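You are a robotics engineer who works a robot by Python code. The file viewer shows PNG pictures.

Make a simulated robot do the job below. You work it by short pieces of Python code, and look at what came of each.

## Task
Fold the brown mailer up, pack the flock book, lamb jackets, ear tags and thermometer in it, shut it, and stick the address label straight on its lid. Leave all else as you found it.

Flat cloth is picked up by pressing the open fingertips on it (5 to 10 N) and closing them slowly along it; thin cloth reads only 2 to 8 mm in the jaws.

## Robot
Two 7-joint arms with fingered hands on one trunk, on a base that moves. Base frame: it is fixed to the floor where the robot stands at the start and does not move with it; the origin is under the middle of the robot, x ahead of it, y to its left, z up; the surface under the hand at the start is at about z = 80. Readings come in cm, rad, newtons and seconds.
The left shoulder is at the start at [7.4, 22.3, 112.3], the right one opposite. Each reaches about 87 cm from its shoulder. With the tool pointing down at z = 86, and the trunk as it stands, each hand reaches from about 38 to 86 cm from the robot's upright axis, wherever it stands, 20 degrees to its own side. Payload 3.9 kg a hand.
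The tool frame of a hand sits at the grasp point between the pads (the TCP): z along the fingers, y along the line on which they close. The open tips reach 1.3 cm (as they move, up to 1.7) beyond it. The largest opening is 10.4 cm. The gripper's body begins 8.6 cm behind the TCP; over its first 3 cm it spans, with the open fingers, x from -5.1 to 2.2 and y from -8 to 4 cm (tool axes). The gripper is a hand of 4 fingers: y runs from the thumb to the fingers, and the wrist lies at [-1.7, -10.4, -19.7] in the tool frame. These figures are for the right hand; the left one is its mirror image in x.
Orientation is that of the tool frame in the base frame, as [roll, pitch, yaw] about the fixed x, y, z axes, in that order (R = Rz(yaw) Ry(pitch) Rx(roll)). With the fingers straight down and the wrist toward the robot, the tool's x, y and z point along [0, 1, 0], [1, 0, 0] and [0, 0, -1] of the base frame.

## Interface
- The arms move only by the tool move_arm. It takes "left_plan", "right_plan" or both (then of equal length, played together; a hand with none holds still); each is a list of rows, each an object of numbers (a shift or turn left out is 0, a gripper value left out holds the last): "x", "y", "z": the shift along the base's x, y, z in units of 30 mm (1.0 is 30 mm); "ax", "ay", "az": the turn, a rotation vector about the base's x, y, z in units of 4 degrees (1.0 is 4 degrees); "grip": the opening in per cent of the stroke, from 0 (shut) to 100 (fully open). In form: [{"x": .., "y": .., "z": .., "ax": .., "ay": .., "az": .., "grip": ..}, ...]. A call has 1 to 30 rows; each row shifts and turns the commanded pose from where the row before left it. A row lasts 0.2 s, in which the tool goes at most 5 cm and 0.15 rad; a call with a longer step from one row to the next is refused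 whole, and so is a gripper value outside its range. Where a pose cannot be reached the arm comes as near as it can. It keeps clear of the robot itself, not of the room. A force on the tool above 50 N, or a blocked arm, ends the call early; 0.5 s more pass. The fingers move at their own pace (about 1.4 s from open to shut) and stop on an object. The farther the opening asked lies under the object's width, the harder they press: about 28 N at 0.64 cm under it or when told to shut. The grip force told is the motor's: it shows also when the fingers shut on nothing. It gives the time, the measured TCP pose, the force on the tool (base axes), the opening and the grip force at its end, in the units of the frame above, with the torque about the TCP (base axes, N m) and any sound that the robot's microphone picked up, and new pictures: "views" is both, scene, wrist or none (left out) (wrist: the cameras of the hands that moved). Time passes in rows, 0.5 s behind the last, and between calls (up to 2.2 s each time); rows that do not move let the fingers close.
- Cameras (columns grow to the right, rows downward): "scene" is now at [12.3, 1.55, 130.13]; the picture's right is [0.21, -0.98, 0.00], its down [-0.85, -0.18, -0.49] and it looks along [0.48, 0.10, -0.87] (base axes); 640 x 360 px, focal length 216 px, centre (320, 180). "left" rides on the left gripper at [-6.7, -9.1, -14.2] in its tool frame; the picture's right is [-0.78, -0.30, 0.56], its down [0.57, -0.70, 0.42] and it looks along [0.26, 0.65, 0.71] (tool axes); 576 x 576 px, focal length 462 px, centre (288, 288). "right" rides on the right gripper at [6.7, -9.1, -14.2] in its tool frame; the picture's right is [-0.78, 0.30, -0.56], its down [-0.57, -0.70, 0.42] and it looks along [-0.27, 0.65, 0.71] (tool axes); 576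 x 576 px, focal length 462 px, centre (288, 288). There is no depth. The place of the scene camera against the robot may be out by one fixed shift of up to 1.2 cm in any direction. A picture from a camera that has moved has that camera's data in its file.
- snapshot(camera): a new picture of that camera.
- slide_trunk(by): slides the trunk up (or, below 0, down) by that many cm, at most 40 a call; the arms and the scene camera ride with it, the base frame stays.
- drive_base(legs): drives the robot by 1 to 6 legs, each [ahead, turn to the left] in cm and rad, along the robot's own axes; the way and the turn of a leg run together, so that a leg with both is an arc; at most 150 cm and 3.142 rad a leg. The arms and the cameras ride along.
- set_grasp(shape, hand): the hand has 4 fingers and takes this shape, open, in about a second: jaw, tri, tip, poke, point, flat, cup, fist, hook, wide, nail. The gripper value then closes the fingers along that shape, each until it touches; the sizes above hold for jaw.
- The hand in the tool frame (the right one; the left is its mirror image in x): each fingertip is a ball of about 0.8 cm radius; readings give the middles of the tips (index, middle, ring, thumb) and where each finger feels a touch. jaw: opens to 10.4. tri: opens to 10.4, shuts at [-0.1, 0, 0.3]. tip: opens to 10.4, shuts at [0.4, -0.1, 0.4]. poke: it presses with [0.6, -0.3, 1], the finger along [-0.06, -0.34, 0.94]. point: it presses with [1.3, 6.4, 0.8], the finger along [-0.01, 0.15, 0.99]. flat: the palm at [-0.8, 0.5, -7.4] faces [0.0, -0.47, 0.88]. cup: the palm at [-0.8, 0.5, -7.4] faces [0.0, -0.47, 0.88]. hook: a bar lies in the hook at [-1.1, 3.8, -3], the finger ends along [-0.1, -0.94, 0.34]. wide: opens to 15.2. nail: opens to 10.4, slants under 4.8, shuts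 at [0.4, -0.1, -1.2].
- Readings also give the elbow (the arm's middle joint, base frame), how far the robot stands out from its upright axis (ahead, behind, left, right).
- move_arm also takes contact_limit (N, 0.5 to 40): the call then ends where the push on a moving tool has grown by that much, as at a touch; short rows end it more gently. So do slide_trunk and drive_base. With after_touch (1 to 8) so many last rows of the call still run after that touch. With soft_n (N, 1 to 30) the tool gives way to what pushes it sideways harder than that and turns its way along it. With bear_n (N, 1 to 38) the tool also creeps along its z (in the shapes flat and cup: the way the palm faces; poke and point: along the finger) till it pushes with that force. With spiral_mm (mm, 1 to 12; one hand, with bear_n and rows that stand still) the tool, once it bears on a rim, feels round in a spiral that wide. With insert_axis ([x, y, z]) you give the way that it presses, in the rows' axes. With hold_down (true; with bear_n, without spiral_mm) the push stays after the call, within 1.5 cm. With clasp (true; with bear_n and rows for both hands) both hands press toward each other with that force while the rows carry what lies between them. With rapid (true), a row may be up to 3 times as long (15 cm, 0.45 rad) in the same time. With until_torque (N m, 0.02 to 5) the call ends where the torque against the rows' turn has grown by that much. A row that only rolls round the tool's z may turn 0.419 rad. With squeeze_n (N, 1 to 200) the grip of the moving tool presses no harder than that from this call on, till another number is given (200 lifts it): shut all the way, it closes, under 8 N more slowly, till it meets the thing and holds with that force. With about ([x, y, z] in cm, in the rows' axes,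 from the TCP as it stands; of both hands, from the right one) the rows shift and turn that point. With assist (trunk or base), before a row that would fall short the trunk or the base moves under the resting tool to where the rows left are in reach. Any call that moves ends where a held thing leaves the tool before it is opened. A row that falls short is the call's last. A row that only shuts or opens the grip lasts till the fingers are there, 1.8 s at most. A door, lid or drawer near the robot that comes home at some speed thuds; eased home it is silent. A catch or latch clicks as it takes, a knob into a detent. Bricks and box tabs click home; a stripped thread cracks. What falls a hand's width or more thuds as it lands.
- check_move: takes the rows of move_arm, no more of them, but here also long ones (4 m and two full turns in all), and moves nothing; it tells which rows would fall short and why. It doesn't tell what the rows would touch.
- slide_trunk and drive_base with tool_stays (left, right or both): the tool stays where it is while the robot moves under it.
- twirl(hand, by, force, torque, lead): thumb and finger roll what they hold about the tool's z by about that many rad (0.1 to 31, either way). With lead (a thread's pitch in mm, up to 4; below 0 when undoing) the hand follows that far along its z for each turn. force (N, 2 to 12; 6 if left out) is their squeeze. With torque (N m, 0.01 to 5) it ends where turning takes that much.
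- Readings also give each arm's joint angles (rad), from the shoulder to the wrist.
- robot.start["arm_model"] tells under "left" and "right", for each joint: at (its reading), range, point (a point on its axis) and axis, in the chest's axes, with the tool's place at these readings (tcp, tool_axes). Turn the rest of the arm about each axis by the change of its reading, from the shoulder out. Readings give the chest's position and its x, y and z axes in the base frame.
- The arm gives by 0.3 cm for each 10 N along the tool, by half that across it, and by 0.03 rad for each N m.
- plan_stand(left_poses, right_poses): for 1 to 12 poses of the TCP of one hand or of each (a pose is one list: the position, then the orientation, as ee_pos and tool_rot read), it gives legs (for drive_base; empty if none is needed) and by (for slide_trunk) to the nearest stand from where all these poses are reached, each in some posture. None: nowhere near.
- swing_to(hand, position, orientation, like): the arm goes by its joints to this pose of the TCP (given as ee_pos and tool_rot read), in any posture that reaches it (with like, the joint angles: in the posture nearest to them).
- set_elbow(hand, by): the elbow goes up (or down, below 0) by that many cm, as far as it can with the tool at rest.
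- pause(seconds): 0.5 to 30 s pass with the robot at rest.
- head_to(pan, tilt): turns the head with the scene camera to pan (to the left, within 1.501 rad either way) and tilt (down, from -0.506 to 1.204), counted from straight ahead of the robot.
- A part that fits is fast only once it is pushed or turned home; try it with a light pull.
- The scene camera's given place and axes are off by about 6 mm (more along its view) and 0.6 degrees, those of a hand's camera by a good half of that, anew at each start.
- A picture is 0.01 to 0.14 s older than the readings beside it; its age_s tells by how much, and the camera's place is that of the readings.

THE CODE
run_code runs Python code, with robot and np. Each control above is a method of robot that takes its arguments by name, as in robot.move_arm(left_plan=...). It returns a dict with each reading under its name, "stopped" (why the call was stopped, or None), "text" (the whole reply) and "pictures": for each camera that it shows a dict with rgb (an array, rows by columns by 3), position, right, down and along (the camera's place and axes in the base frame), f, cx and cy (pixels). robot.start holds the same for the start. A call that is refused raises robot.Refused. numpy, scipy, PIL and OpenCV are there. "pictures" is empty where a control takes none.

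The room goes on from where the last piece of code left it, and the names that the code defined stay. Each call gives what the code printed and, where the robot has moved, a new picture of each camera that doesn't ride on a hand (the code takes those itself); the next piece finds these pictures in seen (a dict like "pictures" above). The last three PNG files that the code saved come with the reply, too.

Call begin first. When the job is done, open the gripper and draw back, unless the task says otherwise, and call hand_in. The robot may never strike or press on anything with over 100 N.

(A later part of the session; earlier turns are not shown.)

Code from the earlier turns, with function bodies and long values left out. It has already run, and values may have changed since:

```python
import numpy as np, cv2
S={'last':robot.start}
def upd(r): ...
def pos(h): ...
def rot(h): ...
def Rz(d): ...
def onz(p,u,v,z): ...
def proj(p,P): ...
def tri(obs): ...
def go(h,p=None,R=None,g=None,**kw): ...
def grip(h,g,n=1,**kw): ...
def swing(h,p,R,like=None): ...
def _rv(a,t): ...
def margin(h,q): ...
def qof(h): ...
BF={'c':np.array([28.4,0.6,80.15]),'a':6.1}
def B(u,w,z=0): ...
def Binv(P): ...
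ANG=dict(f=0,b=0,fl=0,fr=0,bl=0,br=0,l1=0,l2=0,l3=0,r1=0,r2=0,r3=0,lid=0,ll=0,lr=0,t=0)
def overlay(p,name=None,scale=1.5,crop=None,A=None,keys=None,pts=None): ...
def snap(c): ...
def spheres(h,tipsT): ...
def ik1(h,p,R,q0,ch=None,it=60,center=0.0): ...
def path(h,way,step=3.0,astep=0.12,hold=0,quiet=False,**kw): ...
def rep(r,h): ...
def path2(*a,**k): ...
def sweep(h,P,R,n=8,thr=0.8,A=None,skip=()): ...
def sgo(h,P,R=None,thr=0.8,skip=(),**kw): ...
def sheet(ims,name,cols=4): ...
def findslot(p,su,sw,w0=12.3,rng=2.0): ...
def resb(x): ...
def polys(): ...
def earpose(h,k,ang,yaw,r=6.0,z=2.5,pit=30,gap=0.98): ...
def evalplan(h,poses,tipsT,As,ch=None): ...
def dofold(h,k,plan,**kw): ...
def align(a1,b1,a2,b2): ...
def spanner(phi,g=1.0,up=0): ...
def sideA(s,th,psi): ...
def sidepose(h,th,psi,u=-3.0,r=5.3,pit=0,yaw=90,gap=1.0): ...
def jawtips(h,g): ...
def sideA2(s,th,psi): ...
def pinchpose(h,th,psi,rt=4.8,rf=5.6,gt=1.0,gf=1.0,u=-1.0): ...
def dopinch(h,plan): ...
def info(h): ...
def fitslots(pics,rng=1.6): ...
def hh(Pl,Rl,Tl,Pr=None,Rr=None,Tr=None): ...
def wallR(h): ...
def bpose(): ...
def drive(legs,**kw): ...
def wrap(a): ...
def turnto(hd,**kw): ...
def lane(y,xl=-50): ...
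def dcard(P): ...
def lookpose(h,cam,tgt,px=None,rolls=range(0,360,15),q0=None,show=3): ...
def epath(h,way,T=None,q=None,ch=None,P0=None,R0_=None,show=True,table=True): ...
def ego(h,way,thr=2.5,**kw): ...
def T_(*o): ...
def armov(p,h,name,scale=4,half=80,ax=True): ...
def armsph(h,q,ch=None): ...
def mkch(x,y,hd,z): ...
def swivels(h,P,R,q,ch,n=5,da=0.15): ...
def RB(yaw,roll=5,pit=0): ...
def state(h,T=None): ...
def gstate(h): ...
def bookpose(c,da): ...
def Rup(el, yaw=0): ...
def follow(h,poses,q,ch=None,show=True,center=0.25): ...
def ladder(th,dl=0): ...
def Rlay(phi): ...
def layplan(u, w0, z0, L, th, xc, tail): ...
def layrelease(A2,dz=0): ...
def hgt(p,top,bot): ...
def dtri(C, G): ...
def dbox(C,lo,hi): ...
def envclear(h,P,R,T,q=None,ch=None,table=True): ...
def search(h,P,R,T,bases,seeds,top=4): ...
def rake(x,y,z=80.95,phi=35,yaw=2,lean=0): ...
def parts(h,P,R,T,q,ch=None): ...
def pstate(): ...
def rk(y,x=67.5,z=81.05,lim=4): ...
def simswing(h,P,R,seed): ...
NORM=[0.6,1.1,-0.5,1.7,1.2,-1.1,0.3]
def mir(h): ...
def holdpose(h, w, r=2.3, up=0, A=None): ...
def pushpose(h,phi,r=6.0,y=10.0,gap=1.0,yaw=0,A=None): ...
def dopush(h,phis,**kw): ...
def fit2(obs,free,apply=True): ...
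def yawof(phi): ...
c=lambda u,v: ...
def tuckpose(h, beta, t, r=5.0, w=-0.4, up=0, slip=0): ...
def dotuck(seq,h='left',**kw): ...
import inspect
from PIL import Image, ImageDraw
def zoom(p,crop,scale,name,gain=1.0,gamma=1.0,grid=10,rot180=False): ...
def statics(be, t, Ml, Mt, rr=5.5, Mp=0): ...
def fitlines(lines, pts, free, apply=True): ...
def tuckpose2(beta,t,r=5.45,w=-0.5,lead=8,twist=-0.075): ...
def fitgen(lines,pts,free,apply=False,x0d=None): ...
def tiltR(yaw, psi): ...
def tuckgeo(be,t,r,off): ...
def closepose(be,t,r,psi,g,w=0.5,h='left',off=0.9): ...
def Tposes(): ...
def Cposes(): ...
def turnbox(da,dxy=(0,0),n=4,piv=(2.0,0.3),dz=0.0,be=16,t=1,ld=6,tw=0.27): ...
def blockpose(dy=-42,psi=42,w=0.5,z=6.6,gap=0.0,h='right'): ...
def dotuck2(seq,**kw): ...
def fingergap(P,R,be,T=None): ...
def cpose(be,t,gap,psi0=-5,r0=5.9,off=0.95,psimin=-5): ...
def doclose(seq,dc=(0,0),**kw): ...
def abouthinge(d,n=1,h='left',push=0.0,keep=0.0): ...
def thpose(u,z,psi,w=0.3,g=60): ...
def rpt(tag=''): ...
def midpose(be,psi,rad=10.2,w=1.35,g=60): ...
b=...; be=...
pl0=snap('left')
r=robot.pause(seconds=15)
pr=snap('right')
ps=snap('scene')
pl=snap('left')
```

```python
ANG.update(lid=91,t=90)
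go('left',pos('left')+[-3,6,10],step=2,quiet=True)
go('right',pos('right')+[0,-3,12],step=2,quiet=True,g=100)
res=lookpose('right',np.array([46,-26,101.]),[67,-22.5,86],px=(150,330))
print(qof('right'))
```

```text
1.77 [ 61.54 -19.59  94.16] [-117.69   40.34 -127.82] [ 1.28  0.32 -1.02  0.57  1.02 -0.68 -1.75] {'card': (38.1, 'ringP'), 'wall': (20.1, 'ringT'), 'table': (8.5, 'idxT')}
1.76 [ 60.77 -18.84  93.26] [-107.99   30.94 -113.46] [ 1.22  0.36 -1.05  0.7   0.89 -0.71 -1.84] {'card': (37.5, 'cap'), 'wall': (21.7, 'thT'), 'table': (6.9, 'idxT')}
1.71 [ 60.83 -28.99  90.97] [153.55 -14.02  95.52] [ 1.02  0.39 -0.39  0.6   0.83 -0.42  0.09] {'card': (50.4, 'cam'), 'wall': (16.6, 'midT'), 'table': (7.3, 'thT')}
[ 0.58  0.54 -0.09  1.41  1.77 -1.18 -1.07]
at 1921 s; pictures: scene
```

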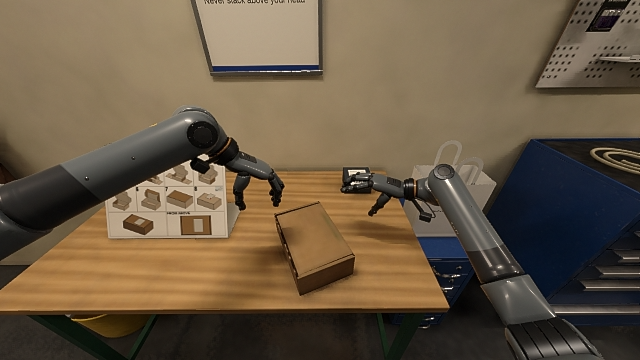

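```python
_envclear0=envclear
PRN=[np.array([62.5,-29,80.]),np.array([79,-16,89.5])]
def envclear(h,P,R,T,q=None,ch=None,table=True):
    out=_envclear0(h,P,R,T,q,ch,table)
    sp=[(n,P+R@c,r) for n,c,r in spheres(h,T)]+(armsph(h,q,ch) if q is not None else [])
    C=np.array([s[1] for s in sp]);r=np.array([s[2] for s in sp])
    def put(k,d): d=d-r;i=d.argmin();out[k]=(round(float(d[i]),1),sp[i][0])
    put('prn',dbox(C,PRN[0],PRN[1]));put('bag',dbox(C,[54,-85,70],[82,-46,104]))
    put('mailer',dbox((C-BF['c'])@Rz(BF['a']),[-8.6,-13.3,-0.2],[8.5,13.3,8.6]))
    return out
ego('right',[(np.array([53,-30,97.]),tiltR(15,22))],step=2.5,hold=2)
V1=snap('right');zoom(V1,(0,0,576,576),2,'r.png',grid=20)
ego('right',[(np.array([57,-35,95.]),tiltR(40,30))],step=2.5,hold=2)
V2=snap('right');zoom(V2,(0,0,576,576),2,'l.png',grid=20)
```

```text
path {'card': (41.0, 'idxT'), 'wall': (24.0, 'ringT'), 'table': (11.9, 'thT'), 'prn': (9.3, 'midT'), 'bag': (11.0, 'palm'), 'mailer': (12.3, 'idxT')} mg 0.95 err 0.000
R p [ 53.19 -29.97  96.96] rpy [158.   -0.1 104.6] F [0.45, -0.45, 0.13] op 10.39 gf 0.0 mg 0.99  
  path {'card': (54.3, 'idxD'), 'wall': (20.0, 'ringT'), 'table': (11.0, 'thT'), 'prn': (7.8, 'idxT'), 'bag': (1.7, 'palm'), 'mailer': (23.8, 'cam')} mg 0.11 err 0.068
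Traceback (most recent call last):
  File "code259", line 13, in <module>
    ego('right',[(np.array([57,-35,95.]),tiltR(40,30))],step=2.5,hold=2)
    ~~~^^^^^^^^^^^^^^^^^^^^^^^^^^^^^^^^^^^^^^^^^^^^^^^^^^^^^^^^^^^^^^^^^
  File "code122", line 18, in ego
    if m<thr or e>0.01: raise Short('env')
                        ^^^^^^^^^^^^^^^^^^
Short: env
at 1923 s; pictures: scene, r.png
```

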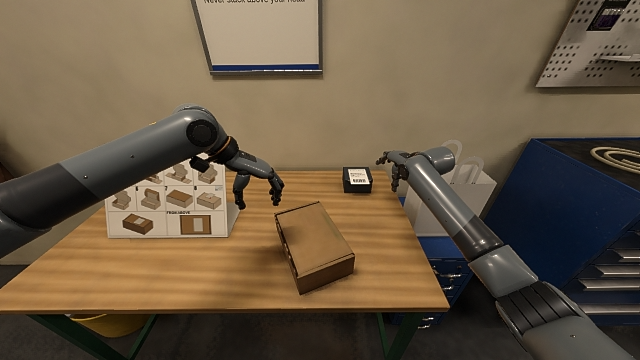

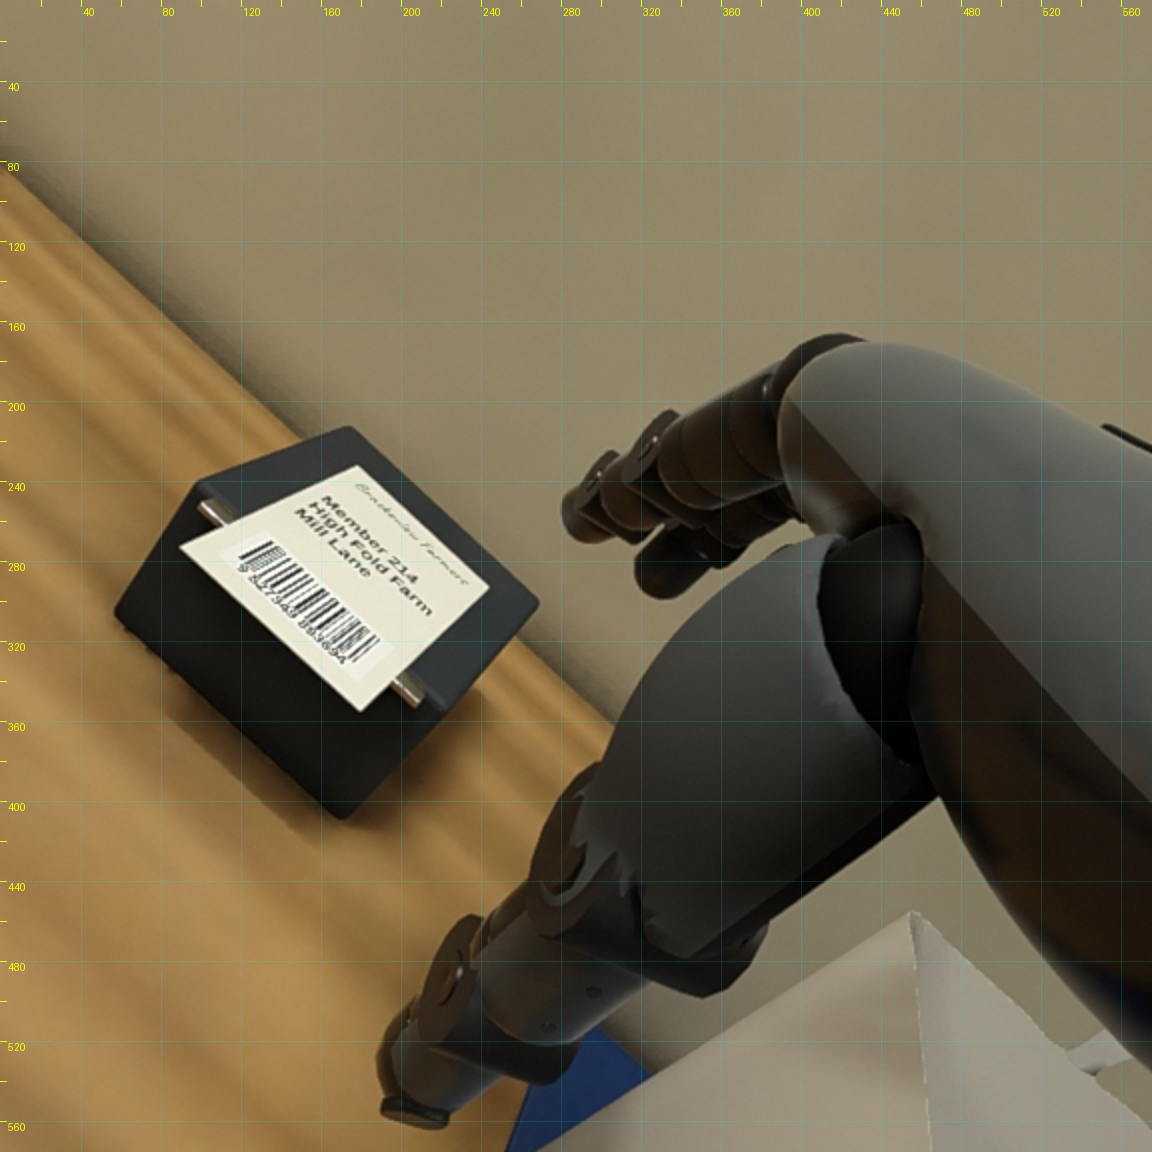

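```python
go('left',pos('left')+[-6,12,3],step=2.5,quiet=True)
P,R=np.array([56,-20,96.]),tiltR(-25,30)
print(hh(pos('left'),rot('left'),S['last']['left_fingertips'],P,R))
ego('right',[(P,R)],step=2.5,hold=2)
V2=snap('right');zoom(V2,(0,0,576,576),2,'l.png',grid=20)
zoom(V1,(40,200,290,420),4.5,'r.png',grid=10)
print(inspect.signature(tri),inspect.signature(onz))
```

```text
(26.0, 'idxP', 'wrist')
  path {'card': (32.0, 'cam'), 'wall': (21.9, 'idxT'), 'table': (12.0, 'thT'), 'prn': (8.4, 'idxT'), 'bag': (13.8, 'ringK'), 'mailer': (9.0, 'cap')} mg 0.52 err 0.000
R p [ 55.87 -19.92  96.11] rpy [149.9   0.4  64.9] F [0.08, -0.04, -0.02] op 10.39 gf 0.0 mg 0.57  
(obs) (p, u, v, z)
at 1927 s; pictures: scene, l.png, r.png
```

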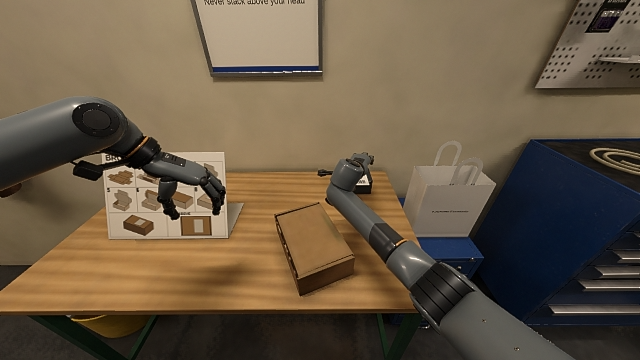

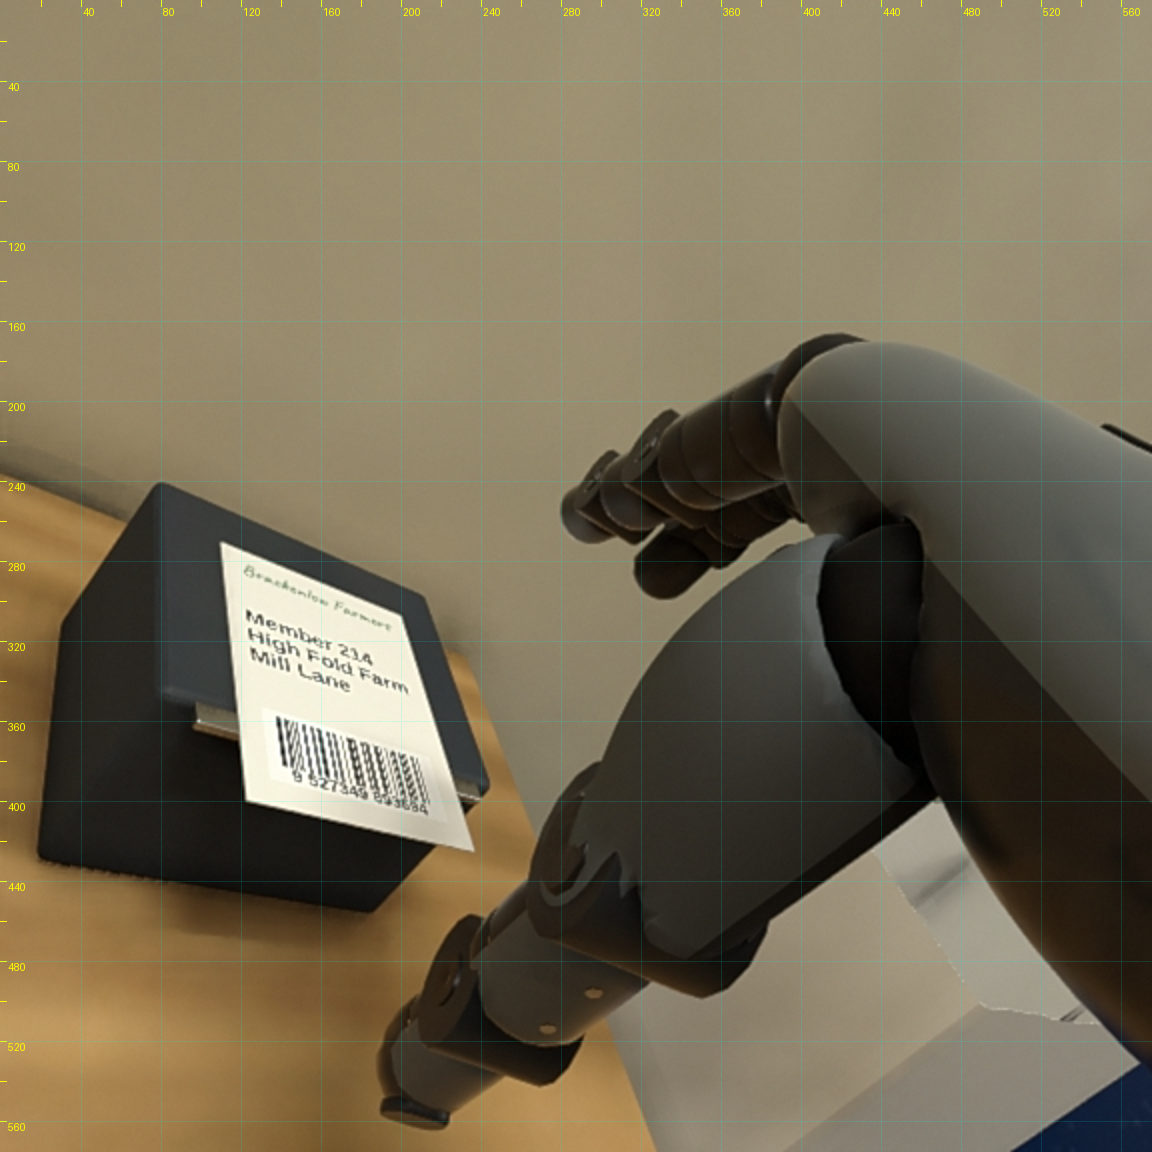

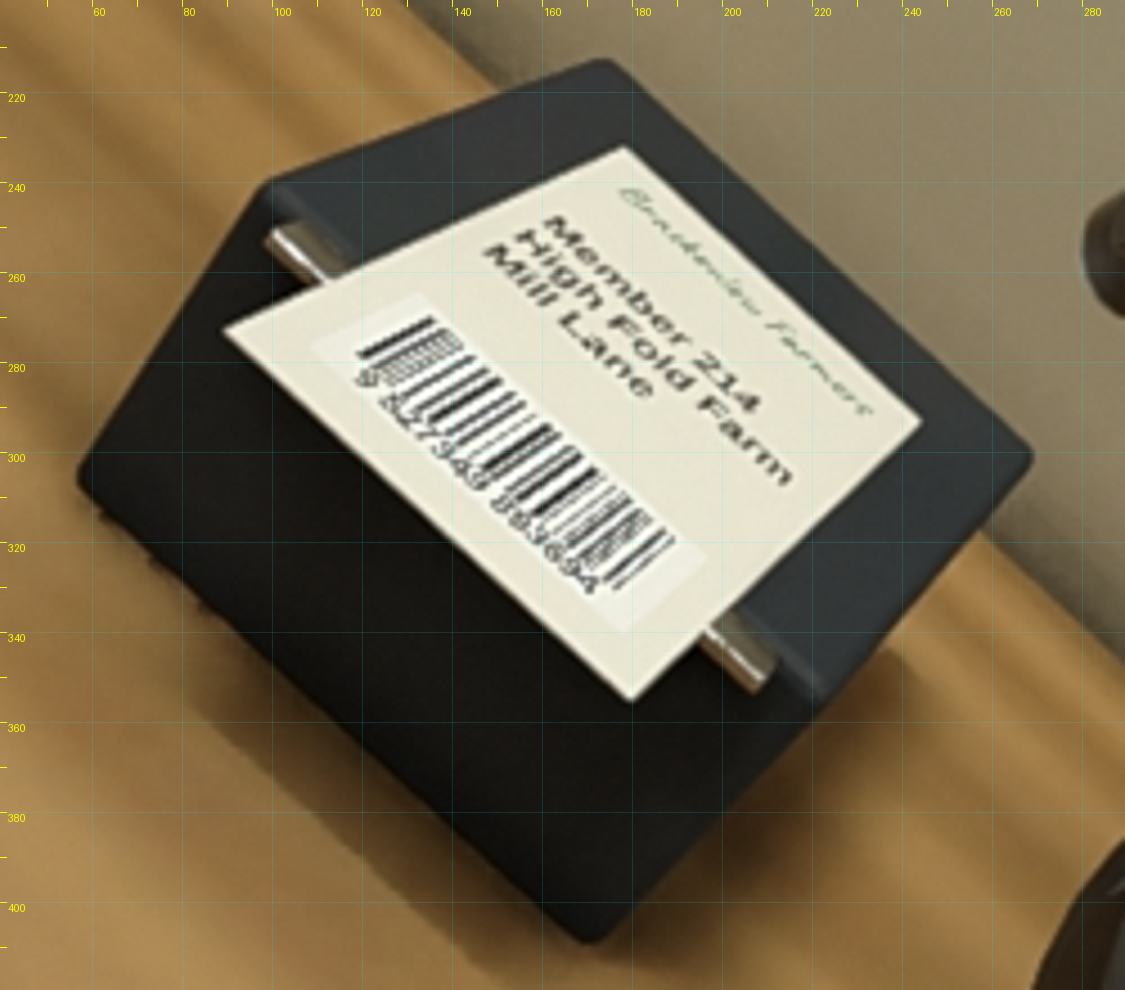

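```python
pts={'FL':((88.5,272.8),(122.8,399.8)),'FR':((179.7,355.8),(236.8,425.5)),'BR':((244.8,293.3),(200.3,307.3)),'BL':((178.2,231.8),(109.8,270.5)),
'barL':((100,250.5),(97,361)),'barR':((209,350.5),(238.5,399.5)),'pTFL':((98.5,240),(80,349)),'pTBL':((174,212),(80,240)),'pTBR':((269.5,301),(212,298)),'pTFR':((222,356),(245,391)),'pBFL':((56,307),(19,429)),'pBFR':((170.5,410),(186.5,456))}
LP3={}
for k,(a,b) in pts.items():
    o=tri([(V1,*a),(V2,*b)]);LP3[k]=o[0] if isinstance(o,tuple) else o;print(k,o)
for a,b in [('FL','FR'),('BL','BR'),('FL','BL'),('FR','BR')]: d=LP3[b]-LP3[a];print(a,b,np.linalg.norm(d),np.degrees(np.arctan2(d[1],d[0])))
```

```text
FL (array([ 60.97, -18.38,  87.59]), [0.12817197648818784, 0.1281719764882064])
FR (array([ 61.09, -25.99,  87.44]), [0.13731582676577897, 0.13731582676578397])
BR (array([ 72.34, -26.09,  87.58]), [0.08680564347054509, 0.08680564347052502])
BL (array([ 72.23, -18.5 ,  87.66]), [0.05972071133371251, 0.059720711333703345])
barL (array([ 63.44, -17.25,  87.48]), [0.062271315519802355, 0.06227131551979481])
barR (array([ 63.57, -27.12,  87.32]), [0.09085291987418667, 0.09085291987417063])
pTFL (array([ 64.22, -16.45,  87.37]), [0.008504395862078499, 0.00850439586205954])
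pTBL (array([ 74.7 , -16.55,  87.53]), [0.09306853257541052, 0.0930685325754075])
pTBR (array([ 74.9 , -28.14,  87.32]), [0.12044451464556423, 0.12044451464555003])
pTFR (array([ 64.49, -28.05,  87.2 ]), [0.23537693105424523, 0.23537693105425236])
pBFL (array([ 64.38, -16.48,  80.29]), [0.1265933022150169, 0.12659330221502074])
pBFR (array([ 64.34, -28.03,  80.25]), [0.11975069799102496, 0.119750697990992])
FL FR 7.605160628336653 -89.11426548723213
BL BR 7.593984323848393 -89.16649205661942
FL BL 11.264474417706573 -0.5768720392583624
FR BR 11.257885120114688 -0.5255469645690012
at 1927 s; pictures: none, as the robot has not moved
```

```python
print(Rup(0,0),Rup(15,0),Rup(0,-30))
res=lookpose('left',np.array([22,36,104.]),[45,36,88],px=(440,330))
print(qof('left'),pos('left'))
```

```text
[[ 0.  0.  1.]
 [-1.  0.  0.]
 [ 0. -1.  0.]] [[ 0.   -0.26  0.97]
 [-1.    0.    0.  ]
 [ 0.   -0.97 -0.26]] [[-0.5   0.    0.87]
 [-0.87  0.   -0.5 ]
 [ 0.   -1.    0.  ]]
1.74 [39.29 38.   98.86] [170.59 -40.62  47.09] [ 0.5   1.56 -0.72  1.82  1.03 -0.36 -0.29] {'card': (6.0, 'ringT'), 'wall': (39.6, 'ringT'), 'table': (17.2, 'thT'), 'prn': (53.4, 'idxP'), 'bag': (78.2, 'idxP'), 'mailer': (24.0, 'idxD')}
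1.74 [39.47 36.47 99.13] [-175.83  -48.24   28.94] [ 0.53  1.53 -0.73  1.86  1.03 -0.44 -0.54] {'card': (6.0, 'ringT'), 'wall': (39.7, 'ringT'), 'table': (17.1, 'idxT'), 'prn': (51.7, 'idxP'), 'bag': (76.3, 'idxP'), 'mailer': (21.9, 'idxP')}
1.73 [39.43 34.91 99.06] [-157.5   -52.      6.22] [ 0.56  1.51 -0.75  1.9   0.99 -0.52 -0.74] {'card': (6.1, 'ringT'), 'wall': (40.1, 'ringT'), 'table': (16.3, 'idxT'), 'prn': (50.1, 'ringP'), 'bag': (74.5, 'ringP'), 'mailer': (20.0, 'idxP')}
[ 0.87  1.6  -0.57  2.02  2.06 -1.26 -0.51] [ 23.56  21.2  107.8 ]
at 1927 s; pictures: none, as the robot has not moved
```

```python
res=lookpose('left',np.array([18,35,102.]),[43,37,87],px=(440,330),rolls=range(0,360,10),show=6)
P,R,q=res
ego('left',[(P,R)],thr=5,step=2.5,hold=2)
CV=snap('left');zoom(CV,(0,0,576,576),2,'l.png',grid=20)
```

```text
1.63 [34.52 40.51 96.91] [153.87 -24.98  74.34] [-0.09  1.36 -0.16  1.89  0.57 -0.35  0.31] {'card': (9.3, 'idxT'), 'wall': (44.4, 'ringD'), 'table': (14.1, 'thT'), 'prn': (58.5, 'idxD'), 'bag': (83.1, 'idxP'), 'mailer': (28.0, 'idxD')}
1.62 [35.75 35.8  98.33] [-165.07  -55.18   19.37] [ 0.33  1.62 -0.68  1.99  0.52 -0.39 -0.18] {'card': (9.0, 'midT'), 'wall': (43.6, 'ringT'), 'table': (15.8, 'idxT'), 'prn': (52.5, 'idxP'), 'bag': (76.3, 'idxP'), 'mailer': (21.4, 'idxP')}
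1.61 [35.68 36.84 98.34] [-178.39  -51.85   35.25] [ 0.27  1.63 -0.63  1.96  0.48 -0.34  0.01] {'card': (9.1, 'idxT'), 'wall': (43.5, 'ringT'), 'table': (16.4, 'idxT'), 'prn': (53.4, 'idxP'), 'bag': (77.4, 'idxP'), 'mailer': (22.6, 'idxP')}
1.60 [35.73 34.77 98.16] [-149.92  -56.08    1.7 ] [ 0.38  1.61 -0.72  2.02  0.53 -0.45 -0.36] {'card': (9.0, 'ringT'), 'wall': (43.8, 'ringT'), 'table': (15.2, 'idxT'), 'prn': (51.2, 'ringP'), 'bag': (74.8, 'ringP'), 'mailer': (20.3, 'idxP')}
1.59 [35.51 37.86 98.2 ] [171.14 -46.64  48.34] [ 0.2   1.62 -0.56  1.93  0.43 -0.29  0.21] {'card': (9.1, 'idxT'), 'wall': (43.5, 'ringT'), 'table': (16.6, 'thT'), 'prn': (54.5, 'idxP'), 'bag': (78.6, 'idxP'), 'mailer': (24.0, 'idxP')}
1.59 [34.93 39.73 97.47] [157.82 -32.83  67.28] [-0.    1.52 -0.34  1.88  0.42 -0.27  0.44] {'card': (9.3, 'idxT'), 'wall': (44.0, 'ringD'), 'table': (15.0, 'thT'), 'prn': (57.2, 'idxD'), 'bag': (81.5, 'idxP'), 'mailer': (26.7, 'idxD')}
  path {'card': (9.3, 'idxT'), 'wall': (44.4, 'ringD'), 'table': (14.1, 'thT'), 'prn': (51.1, 'ringD'), 'bag': (69.0, 'idxP'), 'mailer': (21.8, 'idxT')} mg 0.42 err 0.000
L p [34.48 40.69 96.83] rpy [153.6 -25.1  74.8] F [0.15, 0.82, 0.05] op 6.33 gf 0.0 mg 0.68
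at 1930 s; pictures: scene, l.png
```

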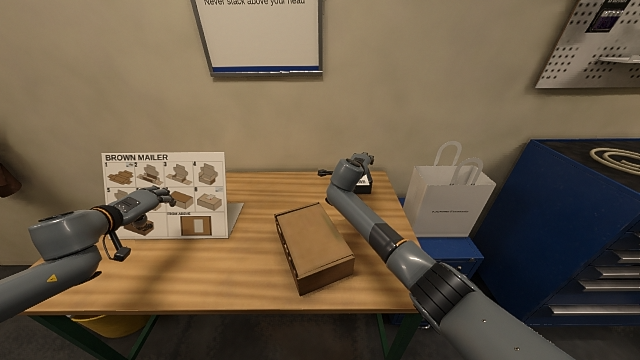

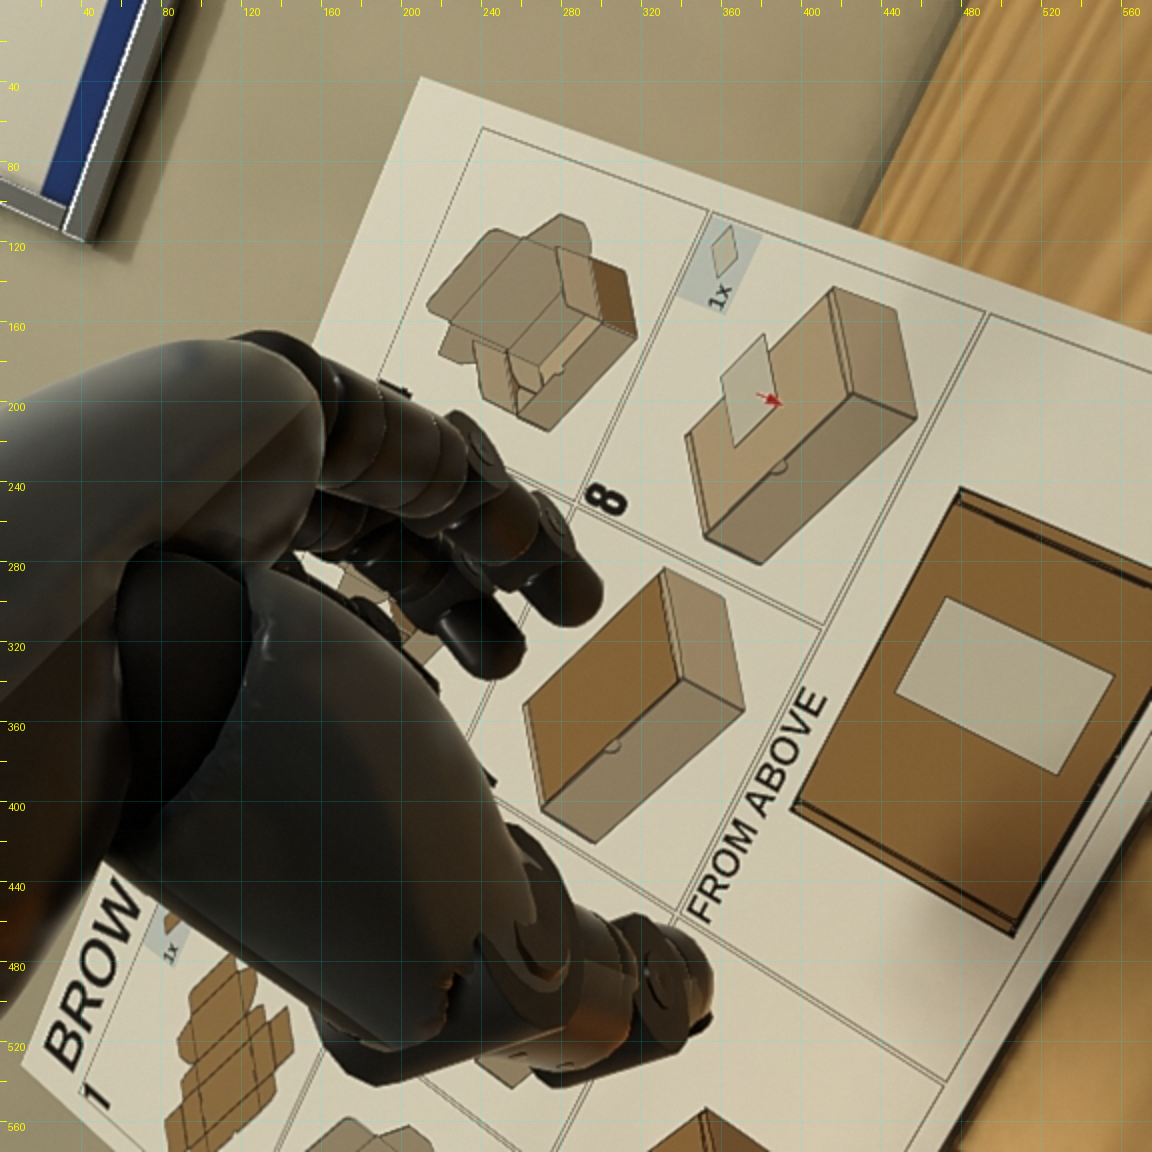

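```python
import cv2
def isect(a,b,c,d):
    l1=np.cross([*a,1],[*b,1]);l2=np.cross([*c,1],[*d,1]);p=np.cross(l1,l2);return p[:2]/p[2]
fr=isect((480.5,243.5),(576,284),(507,468.5),(576,352))
Hm=cv2.getPerspectiveTransform(np.float32([(395,404),(480.5,243.5),fr,(507,468.5)]),np.float32([(8.35,13.1),(8.35,-13.1),(-8.35,-13.1),(-8.35,13.1)]))
Lc=cv2.perspectiveTransform(np.float32([[(447.5,346),(473,298),(557,337.5),(528.5,387.5),(556,380)]]),Hm)[0];print(Lc,Lc[:4].mean(0))
ego('left',[(np.array([22,22,107.]),tiltR(-30,15))],thr=5,step=2.5,hold=1)
# reach study
seeds={'left':[np.array(NORM),np.array([0.5,0.6,-0.3,1.6,-1.2,-0.6,0.]),np.array([0.5,0.6,-0.3,1.6,-1.5,0.6,0.]),np.array([0.5,0.6,-0.3,1.6,1.5,0.6,0.])],'right':None}
seeds['right']=seeds['left']
def bestik(h,P,R,ch):
    o=[]
    for s in seeds[h]:
        q,e=ik1(h,P,R,s,ch,center=0.3)
        if e<3e-3: o.append((round(margin(h,q),2),np.round(q,2)))
    return sorted(o,key=lambda a:-a[0])[:2]
Pp=np.array([61.7,-22.2,87.5])
for h,yaws,bases in [('right',[0,15],[(-26,-5.5),(-20,-5.5)]),('left',[0,-25],[(-20,-14),(-12,-14),(-12,-5.5)])]:
    for bx,by in bases:
        for yw in yaws:
            print(h,bx,by,yw,'pick',bestik(h,Pp,Rup(5,yw),mkch(bx,by,0,118.5)))
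for bx,by in [(-26,-5.5),(-20,-14),(-12,-5.5)]:
    print('left place',bx,by,bestik('left',B(-4.5,-2,11.5),Rup(22,-67),mkch(bx,by,0,118.5)))
for bx in (-26,-35):
  for yw in (0,20,40): print('right place',bx,yw,bestik('right',np.array([34,-3,91.5])+Rz(yw)@np.array([-4.5,-2,0]),Rup(22,yw),mkch(bx,-5.5,0,118.5)))
```

```text
[[ 5.77  1.82]
 [ 5.83 -5.84]
 [-5.62 -5.8 ]
 [-5.68  1.84]
 [-8.01 -0.71]] [ 0.08 -2.  ]
  path {'card': (11.3, 'idxT'), 'wall': (45.8, 'ringD'), 'table': (15.4, 'thT'), 'prn': (53.7, 'idxT'), 'bag': (70.1, 'idxD'), 'mailer': (23.2, 'idxT')} mg 0.04 err 0.000
L p [ 21.84  21.89 106.91] rpy [165.    0.2  59.8] F [0.4, -0.4, -0.5] op 6.33 gf 0.0 mg 0.11  
right -26 -5.5 0 pick [(0.51, array([ 1.24,  0.32, -1.61,  0.55,  0.92, -0.46, -2.09])), (0.31, array([ 1.19, -0.09,  1.39,  0.5 ,  2.38,  0.51, -0.39]))]
right -26 -5.5 15 pick [(0.35, array([ 1.25, -0.06,  1.85,  0.51,  2.48,  0.58, -1.08])), (0.06, array([ 1.13,  0.06,  0.11,  0.33,  0.25, -0.58,  2.94]))]
right -20 -5.5 0 pick [(1.05, array([ 1.13,  0.64, -1.49,  1.13,  0.5 , -0.67, -1.77])), (0.77, array([ 1.3 ,  0.66, -1.8 ,  1.15,  0.57, -0.57, -1.54]))]
right -20 -5.5 15 pick [(0.81, array([ 1.01,  0.66, -1.03,  0.85, -1.98,  0.51,  0.13])), (0.8, array([ 1.18,  0.71, -1.42,  0.84, -1.71,  0.38,  0.21]))]
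left -20 -14 0 pick []
left -20 -14 -25 pick [(0.1, array([ 1.24, -0.06, -0.28,  0.13, -2.52,  0.45, -0.23])), (0.06, array([ 1.14, -0.35,  1.06,  0.52,  2.69,  0.58, -0.59]))]
left -12 -14 0 pick [(0.55, array([ 1.25,  0.15, -1.59,  1.02,  0.47, -0.99, -1.51])), (0.52, array([ 1.13,  0.11, -1.4 ,  0.98,  0.31, -1.03, -1.63]))]
left -12 -14 -25 pick [(0.55, array([ 1.25,  0.38, -1.34,  1.  , -2.31,  0.61,  0.76])), (0.49, array([ 1.54,  0.37, -2.08,  1.24,  0.47, -0.45, -1.31]))]
left -12 -5.5 0 pick []
left -12 -5.5 -25 pick [(0.52, array([ 1.41,  0.12, -1.84,  0.96,  0.66, -0.56, -1.66])), (0.48, array([ 1.38,  0.08, -1.48,  0.63, -2.15,  0.55,  0.76]))]
left place -26 -5.5 [(0.84, array([ 0.74,  1.02, -0.82,  1.68, -1.65,  1.07, -0.55])), (0.83, array([ 0.84,  1.08, -0.97,  1.68, -1.56,  0.98, -0.54]))]
left place -20 -14 [(0.63, array([ 0.37,  1.25, -0.55,  1.88, -1.55,  1.06, -0.7 ])), (0.62, array([ 0.49,  1.35, -0.72,  1.89, -1.46,  0.96, -0.7 ]))]
left place -12 -5.5 [(0.32, array([ 0.52,  1.3 , -0.78,  2.19, -1.75,  0.94, -0.28])), (0.32, array([ 0.41,  1.22, -0.65,  2.19, -1.8 ,  1.03, -0.3 ]))]
right place -26 0 [(0.66, array([ 1.4 ,  0.67, -1.43,  1.76, -2.2 ,  1.3 ,  1.49])), (0.48, array([ 1.24,  0.68, -1.51,  2.04,  0.7 , -1.42, -1.4 ]))]
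right place -26 20 [(0.65, array([ 1.16,  0.85, -1.23,  1.85, -2.21,  1.16,  0.98])), (0.37, array([ 1.56,  0.89, -1.86,  2.14,  0.75, -0.94, -1.55]))]
right place -26 40 [(0.73, array([ 1.16,  0.99, -1.27,  1.79, -1.94,  0.9 ,  0.42])), (0.72, array([ 0.97,  0.93, -1.05,  1.79, -2.03,  1.03,  0.35]))]
right place -35 0 [(0.78, array([ 1.35,  0.61, -1.54,  1.73,  0.84, -1.23, -1.55])), (0.76, array([ 1.33,  0.61, -1.52,  1.73,  0.82, -1.24, -1.56]))]
right place -35 20 [(0.77, array([ 1.22,  0.74, -1.24,  1.49, -2.09,  1.04,  0.74])), (0.55, array([ 1.8 ,  0.68, -2.02,  1.46, -1.62,  0.59,  0.92]))]
right place -35 40 [(1.11, array([ 1.23,  0.84, -1.31,  1.4 , -1.74,  0.84,  0.14])), (0.98, array([ 1.07,  0.78, -1.08,  1.4 , -1.89,  0.97,  0.1 ]))]
at 1933 s; pictures: scene
```

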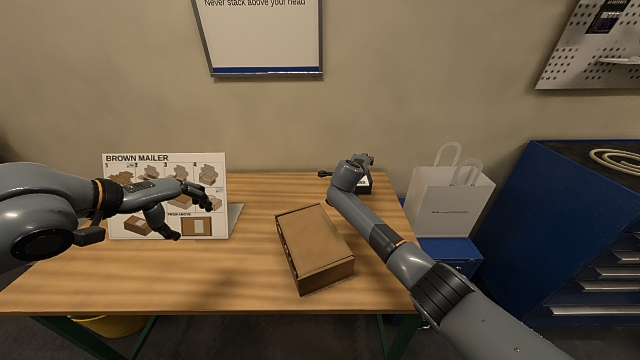

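```python
qL=np.array([1.25,0.38,-1.34,1.,-2.31,0.61,0.76])
T0=jawtips('left',25)
for bx,by,hd in [(-14,-22,0),(-14,-28,0),(-18,-28,0),(-16,-20,-15),(-18,-18,-25),(-20,-26,-15)]:
    ch=mkch(bx,by,np.degrees(0)+hd,118.5)
    for yw in (0,-10):
        q,e=ik1('left',Pp,Rup(5,yw),qL,ch,center=0.3)
        poses=[(Pp,Rup(5,yw)),(Pp+[-6,0,8],Rup(10,yw)),(B(-4.5,-2,20),Rup(20,-67)),(B(-4.5,-2,11.5),Rup(25,-67))]
        mm,me,q2=follow('left',poses,q,ch,show=False)
        print(bx,by,hd,yw,q,'%.3f %.2f'%(e,margin('left',q)),'path %.2f %.3f'%(mm,me),q2,envclear('left',Pp,Rup(5,yw),T0,q,ch)['mailer'])
```

```text
-14 -22 0 0 [ 1.48  0.34 -1.72  0.93 -2.27  0.77  1.4 ] 0.000 0.59 path 0.36 0.000 [ 0.96  1.83 -1.48  2.07 -1.04  0.67 -1.07] (10.8, 'cam')
-14 -22 0 -10 [ 1.42  0.45 -1.63  1.03 -2.3   0.66  1.21] 0.000 0.56 path 0.36 0.000 [ 0.91  1.83 -1.42  2.07 -1.05  0.67 -1.07] (9.8, 'cam')
-14 -28 0 0 [ 1.43  0.52 -1.67  1.1  -2.35  0.76  1.39] 0.000 0.51 path 0.43 0.000 [ 0.89  1.92 -1.48  1.99 -0.85  0.71 -1.35] (10.8, 'cam')
-14 -28 0 -10 [ 1.33  0.63 -1.55  1.16 -2.35  0.64  1.14] 0.000 0.51 path 0.44 0.000 [ 0.81  1.92 -1.4   1.99 -0.85  0.71 -1.35] (9.8, 'cam')
-18 -28 0 0 [ 1.42  0.41 -1.66  0.82 -2.21  0.65  1.19] 0.000 0.66 path 0.57 0.000 [ 0.86  1.79 -1.37  1.85 -0.89  0.77 -1.29] (10.8, 'cam')
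-18 -28 0 -10 [ 1.34  0.51 -1.56  0.89 -2.16  0.54  0.92] 0.000 0.70 path 0.59 0.000 [ 0.79  1.79 -1.3   1.85 -0.9   0.78 -1.29] (9.8, 'cam')
-16 -20 -15 0 [ 1.4   0.69 -1.67  1.16 -2.37  0.86  1.52] 0.000 0.49 path 0.20 0.000 [ 1.    2.17 -1.75  2.19 -0.84  0.53 -1.28] (10.8, 'cam')
-16 -20 -15 -10 [ 1.31  0.8  -1.56  1.25 -2.42  0.74  1.33] 0.000 0.45 path 0.20 0.000 [ 0.96  2.17 -1.72  2.19 -0.83  0.52 -1.29] (9.8, 'cam')
-18 -18 -25 0 [ 1.32  0.9  -1.61  1.24 -2.41  0.89  1.55] 0.000 0.46 path 0.00 0.000 [ 0.97  2.34 -1.88  2.23 -0.7   0.47 -1.44] (10.8, 'cam')
-18 -18 -25 -10 [ 1.21  1.   -1.49  1.32 -2.44  0.77  1.36] 0.000 0.42 path 0.00 0.000 [ 0.97  2.34 -1.88  2.23 -0.7   0.47 -1.44] (9.8, 'cam')
-20 -26 -15 0 [ 1.32  0.78 -1.6   1.08 -2.34  0.74  1.35] 0.000 0.53 path 0.27 0.000 [ 0.9   2.12 -1.68  1.99 -0.61  0.63 -1.53] (10.8, 'cam')
-20 -26 -15 -10 [ 1.23  0.88 -1.48  1.13 -2.31  0.61  1.1 ] 0.000 0.55 path 0.27 0.000 [ 0.84  2.12 -1.63  1.99 -0.59  0.62 -1.55] (9.8, 'cam')
at 1933 s; pictures: none, as the robot has not moved
```

```python
ego('right',[(np.array([45,-26,103.]),tiltR(0,25)),(np.array([28,-33,105.]),tiltR(20,20))],step=2.5,hold=1)
drive([[-26,0]]);print(bpose(),pos('left'),pos('right'),qof('left'))
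b=bpose();Pn=np.array([b[0]+52,b[1]+24,106.]);Rn=Rup(20,-30)
q1=simswing('left',Pn,Rn,np.array([0.8,1.0,-1.0,1.7,-1.7,0.9,0.2]))
swing('left',Pn,Rn,like=[float(v) for v in q1]);print(qof('left'))
lane(-28,xl=-52);print(bpose())
ps=snap('scene');zoom(ps,(0,0,640,360),2,'s.png',grid=0)
```

```text
path {'card': (35.8, 'cam'), 'wall': (24.6, 'idxT'), 'table': (13.9, 'thT'), 'prn': (10.7, 'idxT'), 'bag': (16.1, 'ringT'), 'mailer': (10.9, 'fore')} mg 0.17 err 0.000
R p [ 28.05 -33.16 104.97] rpy [160.   -0.1 110.1] F [0.7, -0.5, -0.3] op 10.39 gf 0.1 mg 0.17  
base [-52.41  -5.71   0.01] None []
[-52.41  -5.71   0.01] [ -3.88  21.66 106.98] [  2.29 -33.3  105.04] [-0.69  1.64  0.77  2.4   1.54 -0.66  0.25]
left [ 0.65  1.89 -0.65  2.13 -1.3   0.83  0.  ] 0.000 {'card': (45.8, 'ringT'), 'wall': (75.6, 'ringT'), 'table': (27.1, 'idxT'), 'prn': (70.5, 'idxT'), 'bag': (75.0, 'midT'), 'mailer': (28.3, 'idxT')}
L p [ -0.46  18.24 106.04] rpy [-109.9    0.1 -120. ] F [-0.6, 0.2, 0.5] op 6.33 gf 0.0 mg 0.38  
[ 0.58  1.89 -0.57  2.13 -1.3   0.83  0.  ]
base [-52.15  -5.54  -0.  ] None []
base [-51.6  -28.6   -0.01] None []
[-51.6  -28.6   -0.01]
at 1953 s; pictures: scene, s.png
```

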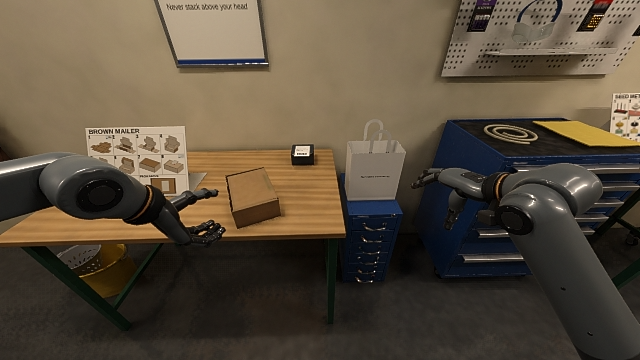

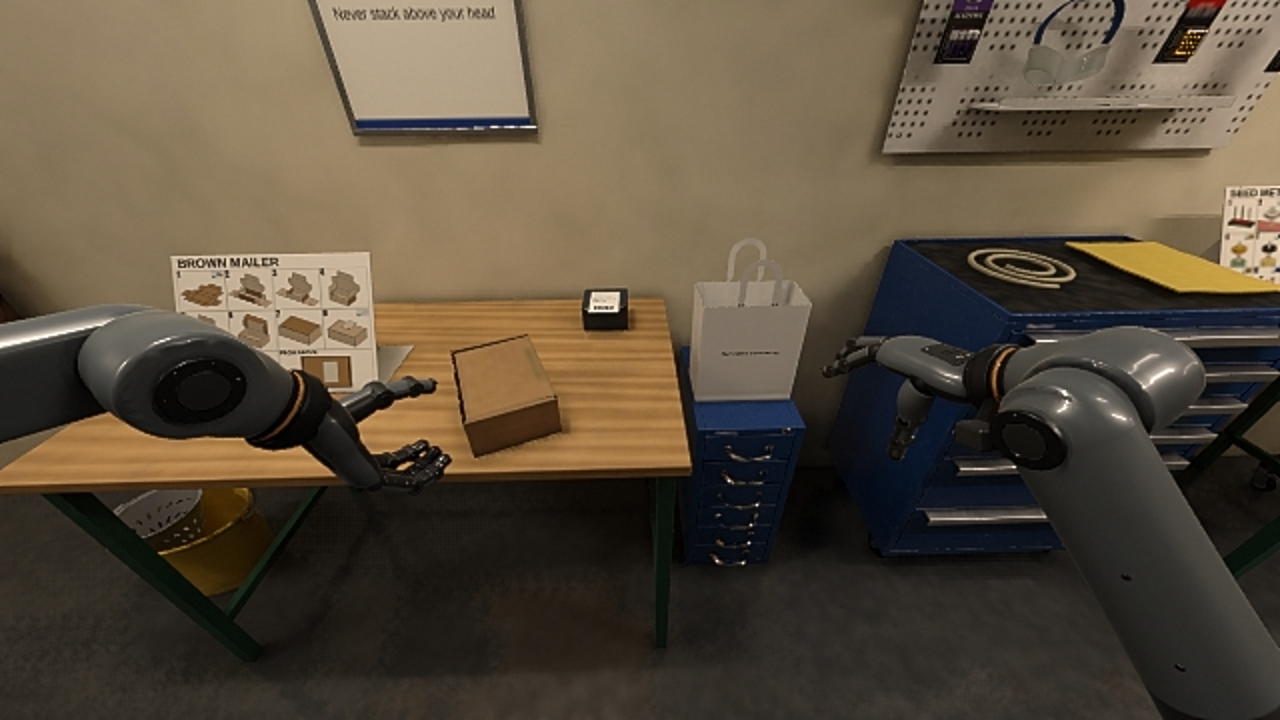

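```python
print(onz(ps,442,278,10),onz(ps,505,157,98),onz(ps,448,120,98),onz(ps,402,214,70),S['last']['right_elbow'],S['last']['stands out'])
go('right',pos('right')+[-2,10,3],step=2.5,quiet=True)
print(S['last']['right_elbow'],S['last']['stands out'],qof('right'))
```

```text
[  40.39 -107.85   10.  ] [  37.38 -104.13   98.  ] [  81.63 -104.38   98.  ] [ 36.   -68.54  70.  ] [-39.31, -70.48, 97.84] [61.9, 24.2, 57.3, 49.6]
[-34.58, -69.64, 98.33] [59.6, 24.2, 57.4, 48.4] [ 0.28  0.73 -0.11  2.48  0.63 -1.45  0.47]
at 1954 s; pictures: scene
```

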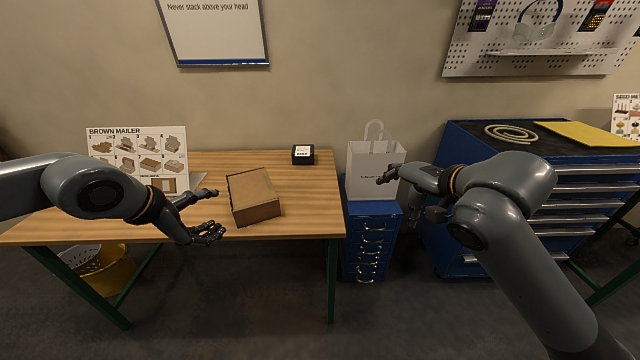

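```python
b=bpose();drive([[-18-b[0],0]]);print(bpose(),pos('left'),pos('right'))
def labR(el,yaw,tw=0.075): return Rup(el,yaw)@_rv(np.array([0,0,1.]),tw)
PRN[0][0]=64.2;PRN[1][2]=87.5
Rp=labR(5,-0.6);Pp=np.array([61.75,-22.0,87.5])
way=[(np.array([48,-20,98.]),labR(10,-5)),(Pp+[-6,0,0.3],Rp)]
print(hh(*way[0],jawtips('left',60)),hh(*way[1],jawtips('left',60)))
epath('left',way,T=jawtips('left',25))
grip('left',25)
ego('left',way,thr=1.5,step=2,hold=3)
print(qof('left'))
V3=snap('left');ps=snap('scene');V4=snap('right')
def drawlab(p,C,name,scale=2,crop=(0,0,576,576),gamma=0.8,extra=None):
    I=zoom(p,crop,scale,name,gamma=gamma,grid=0);d=ImageDraw.Draw(I)
    for Q,col in [(C,(255,0,0))]+(extra or []):
        uv=[(np.array(proj(p,c))+0.5-crop[:2])*scale for c in Q];d.line([tuple(a) for a in uv+uv[:1]],fill=col)
    I.save(name)
LC=[LP3[k] for k in('FL','FR','BR','BL')]
drawlab(V3,LC,'l.png');drawlab(V4,LC,'r.png')
```

```text
base [-18.19 -29.11  -0.02] None []
[-18.19 -29.11  -0.02] [ 34.33  -6.19 106.02] [ 33.86 -47.89 107.65]
(19.3, 'wrist', 'idxD') (16.9, 'wrist', 'idxT')
  path {'card': (34.1, 'cam'), 'wall': (26.9, 'thT'), 'table': (2.2, 'ringP'), 'prn': (7.4, 'idxT'), 'bag': (20.1, 'ringP'), 'mailer': (8.0, 'idxP')} mg 0.11 err 0.000
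L p [ 34.18  -6.26 106.  ] rpy [-109.9    0.1 -121.2] F [0.0, -0.02, -0.05] op 2.52 gf 0.1 mg 0.38  
  path {'card': (34.2, 'cam'), 'wall': (26.9, 'thT'), 'table': (2.2, 'ringP'), 'prn': (7.3, 'idxT'), 'bag': (20.1, 'ringP'), 'mailer': (8.2, 'idxP')} mg 0.12 err 0.000
L p [ 55.91 -22.16  87.62] rpy [-94.9   4.5 -91.2] F [0.67, -0.05, 0.17] op 2.52 gf 0.1 mg 0.13  
[ 1.01  0.58 -1.03  1.29 -2.73  1.03  1.02]
at 1963 s; pictures: scene, l.png, r.png
```

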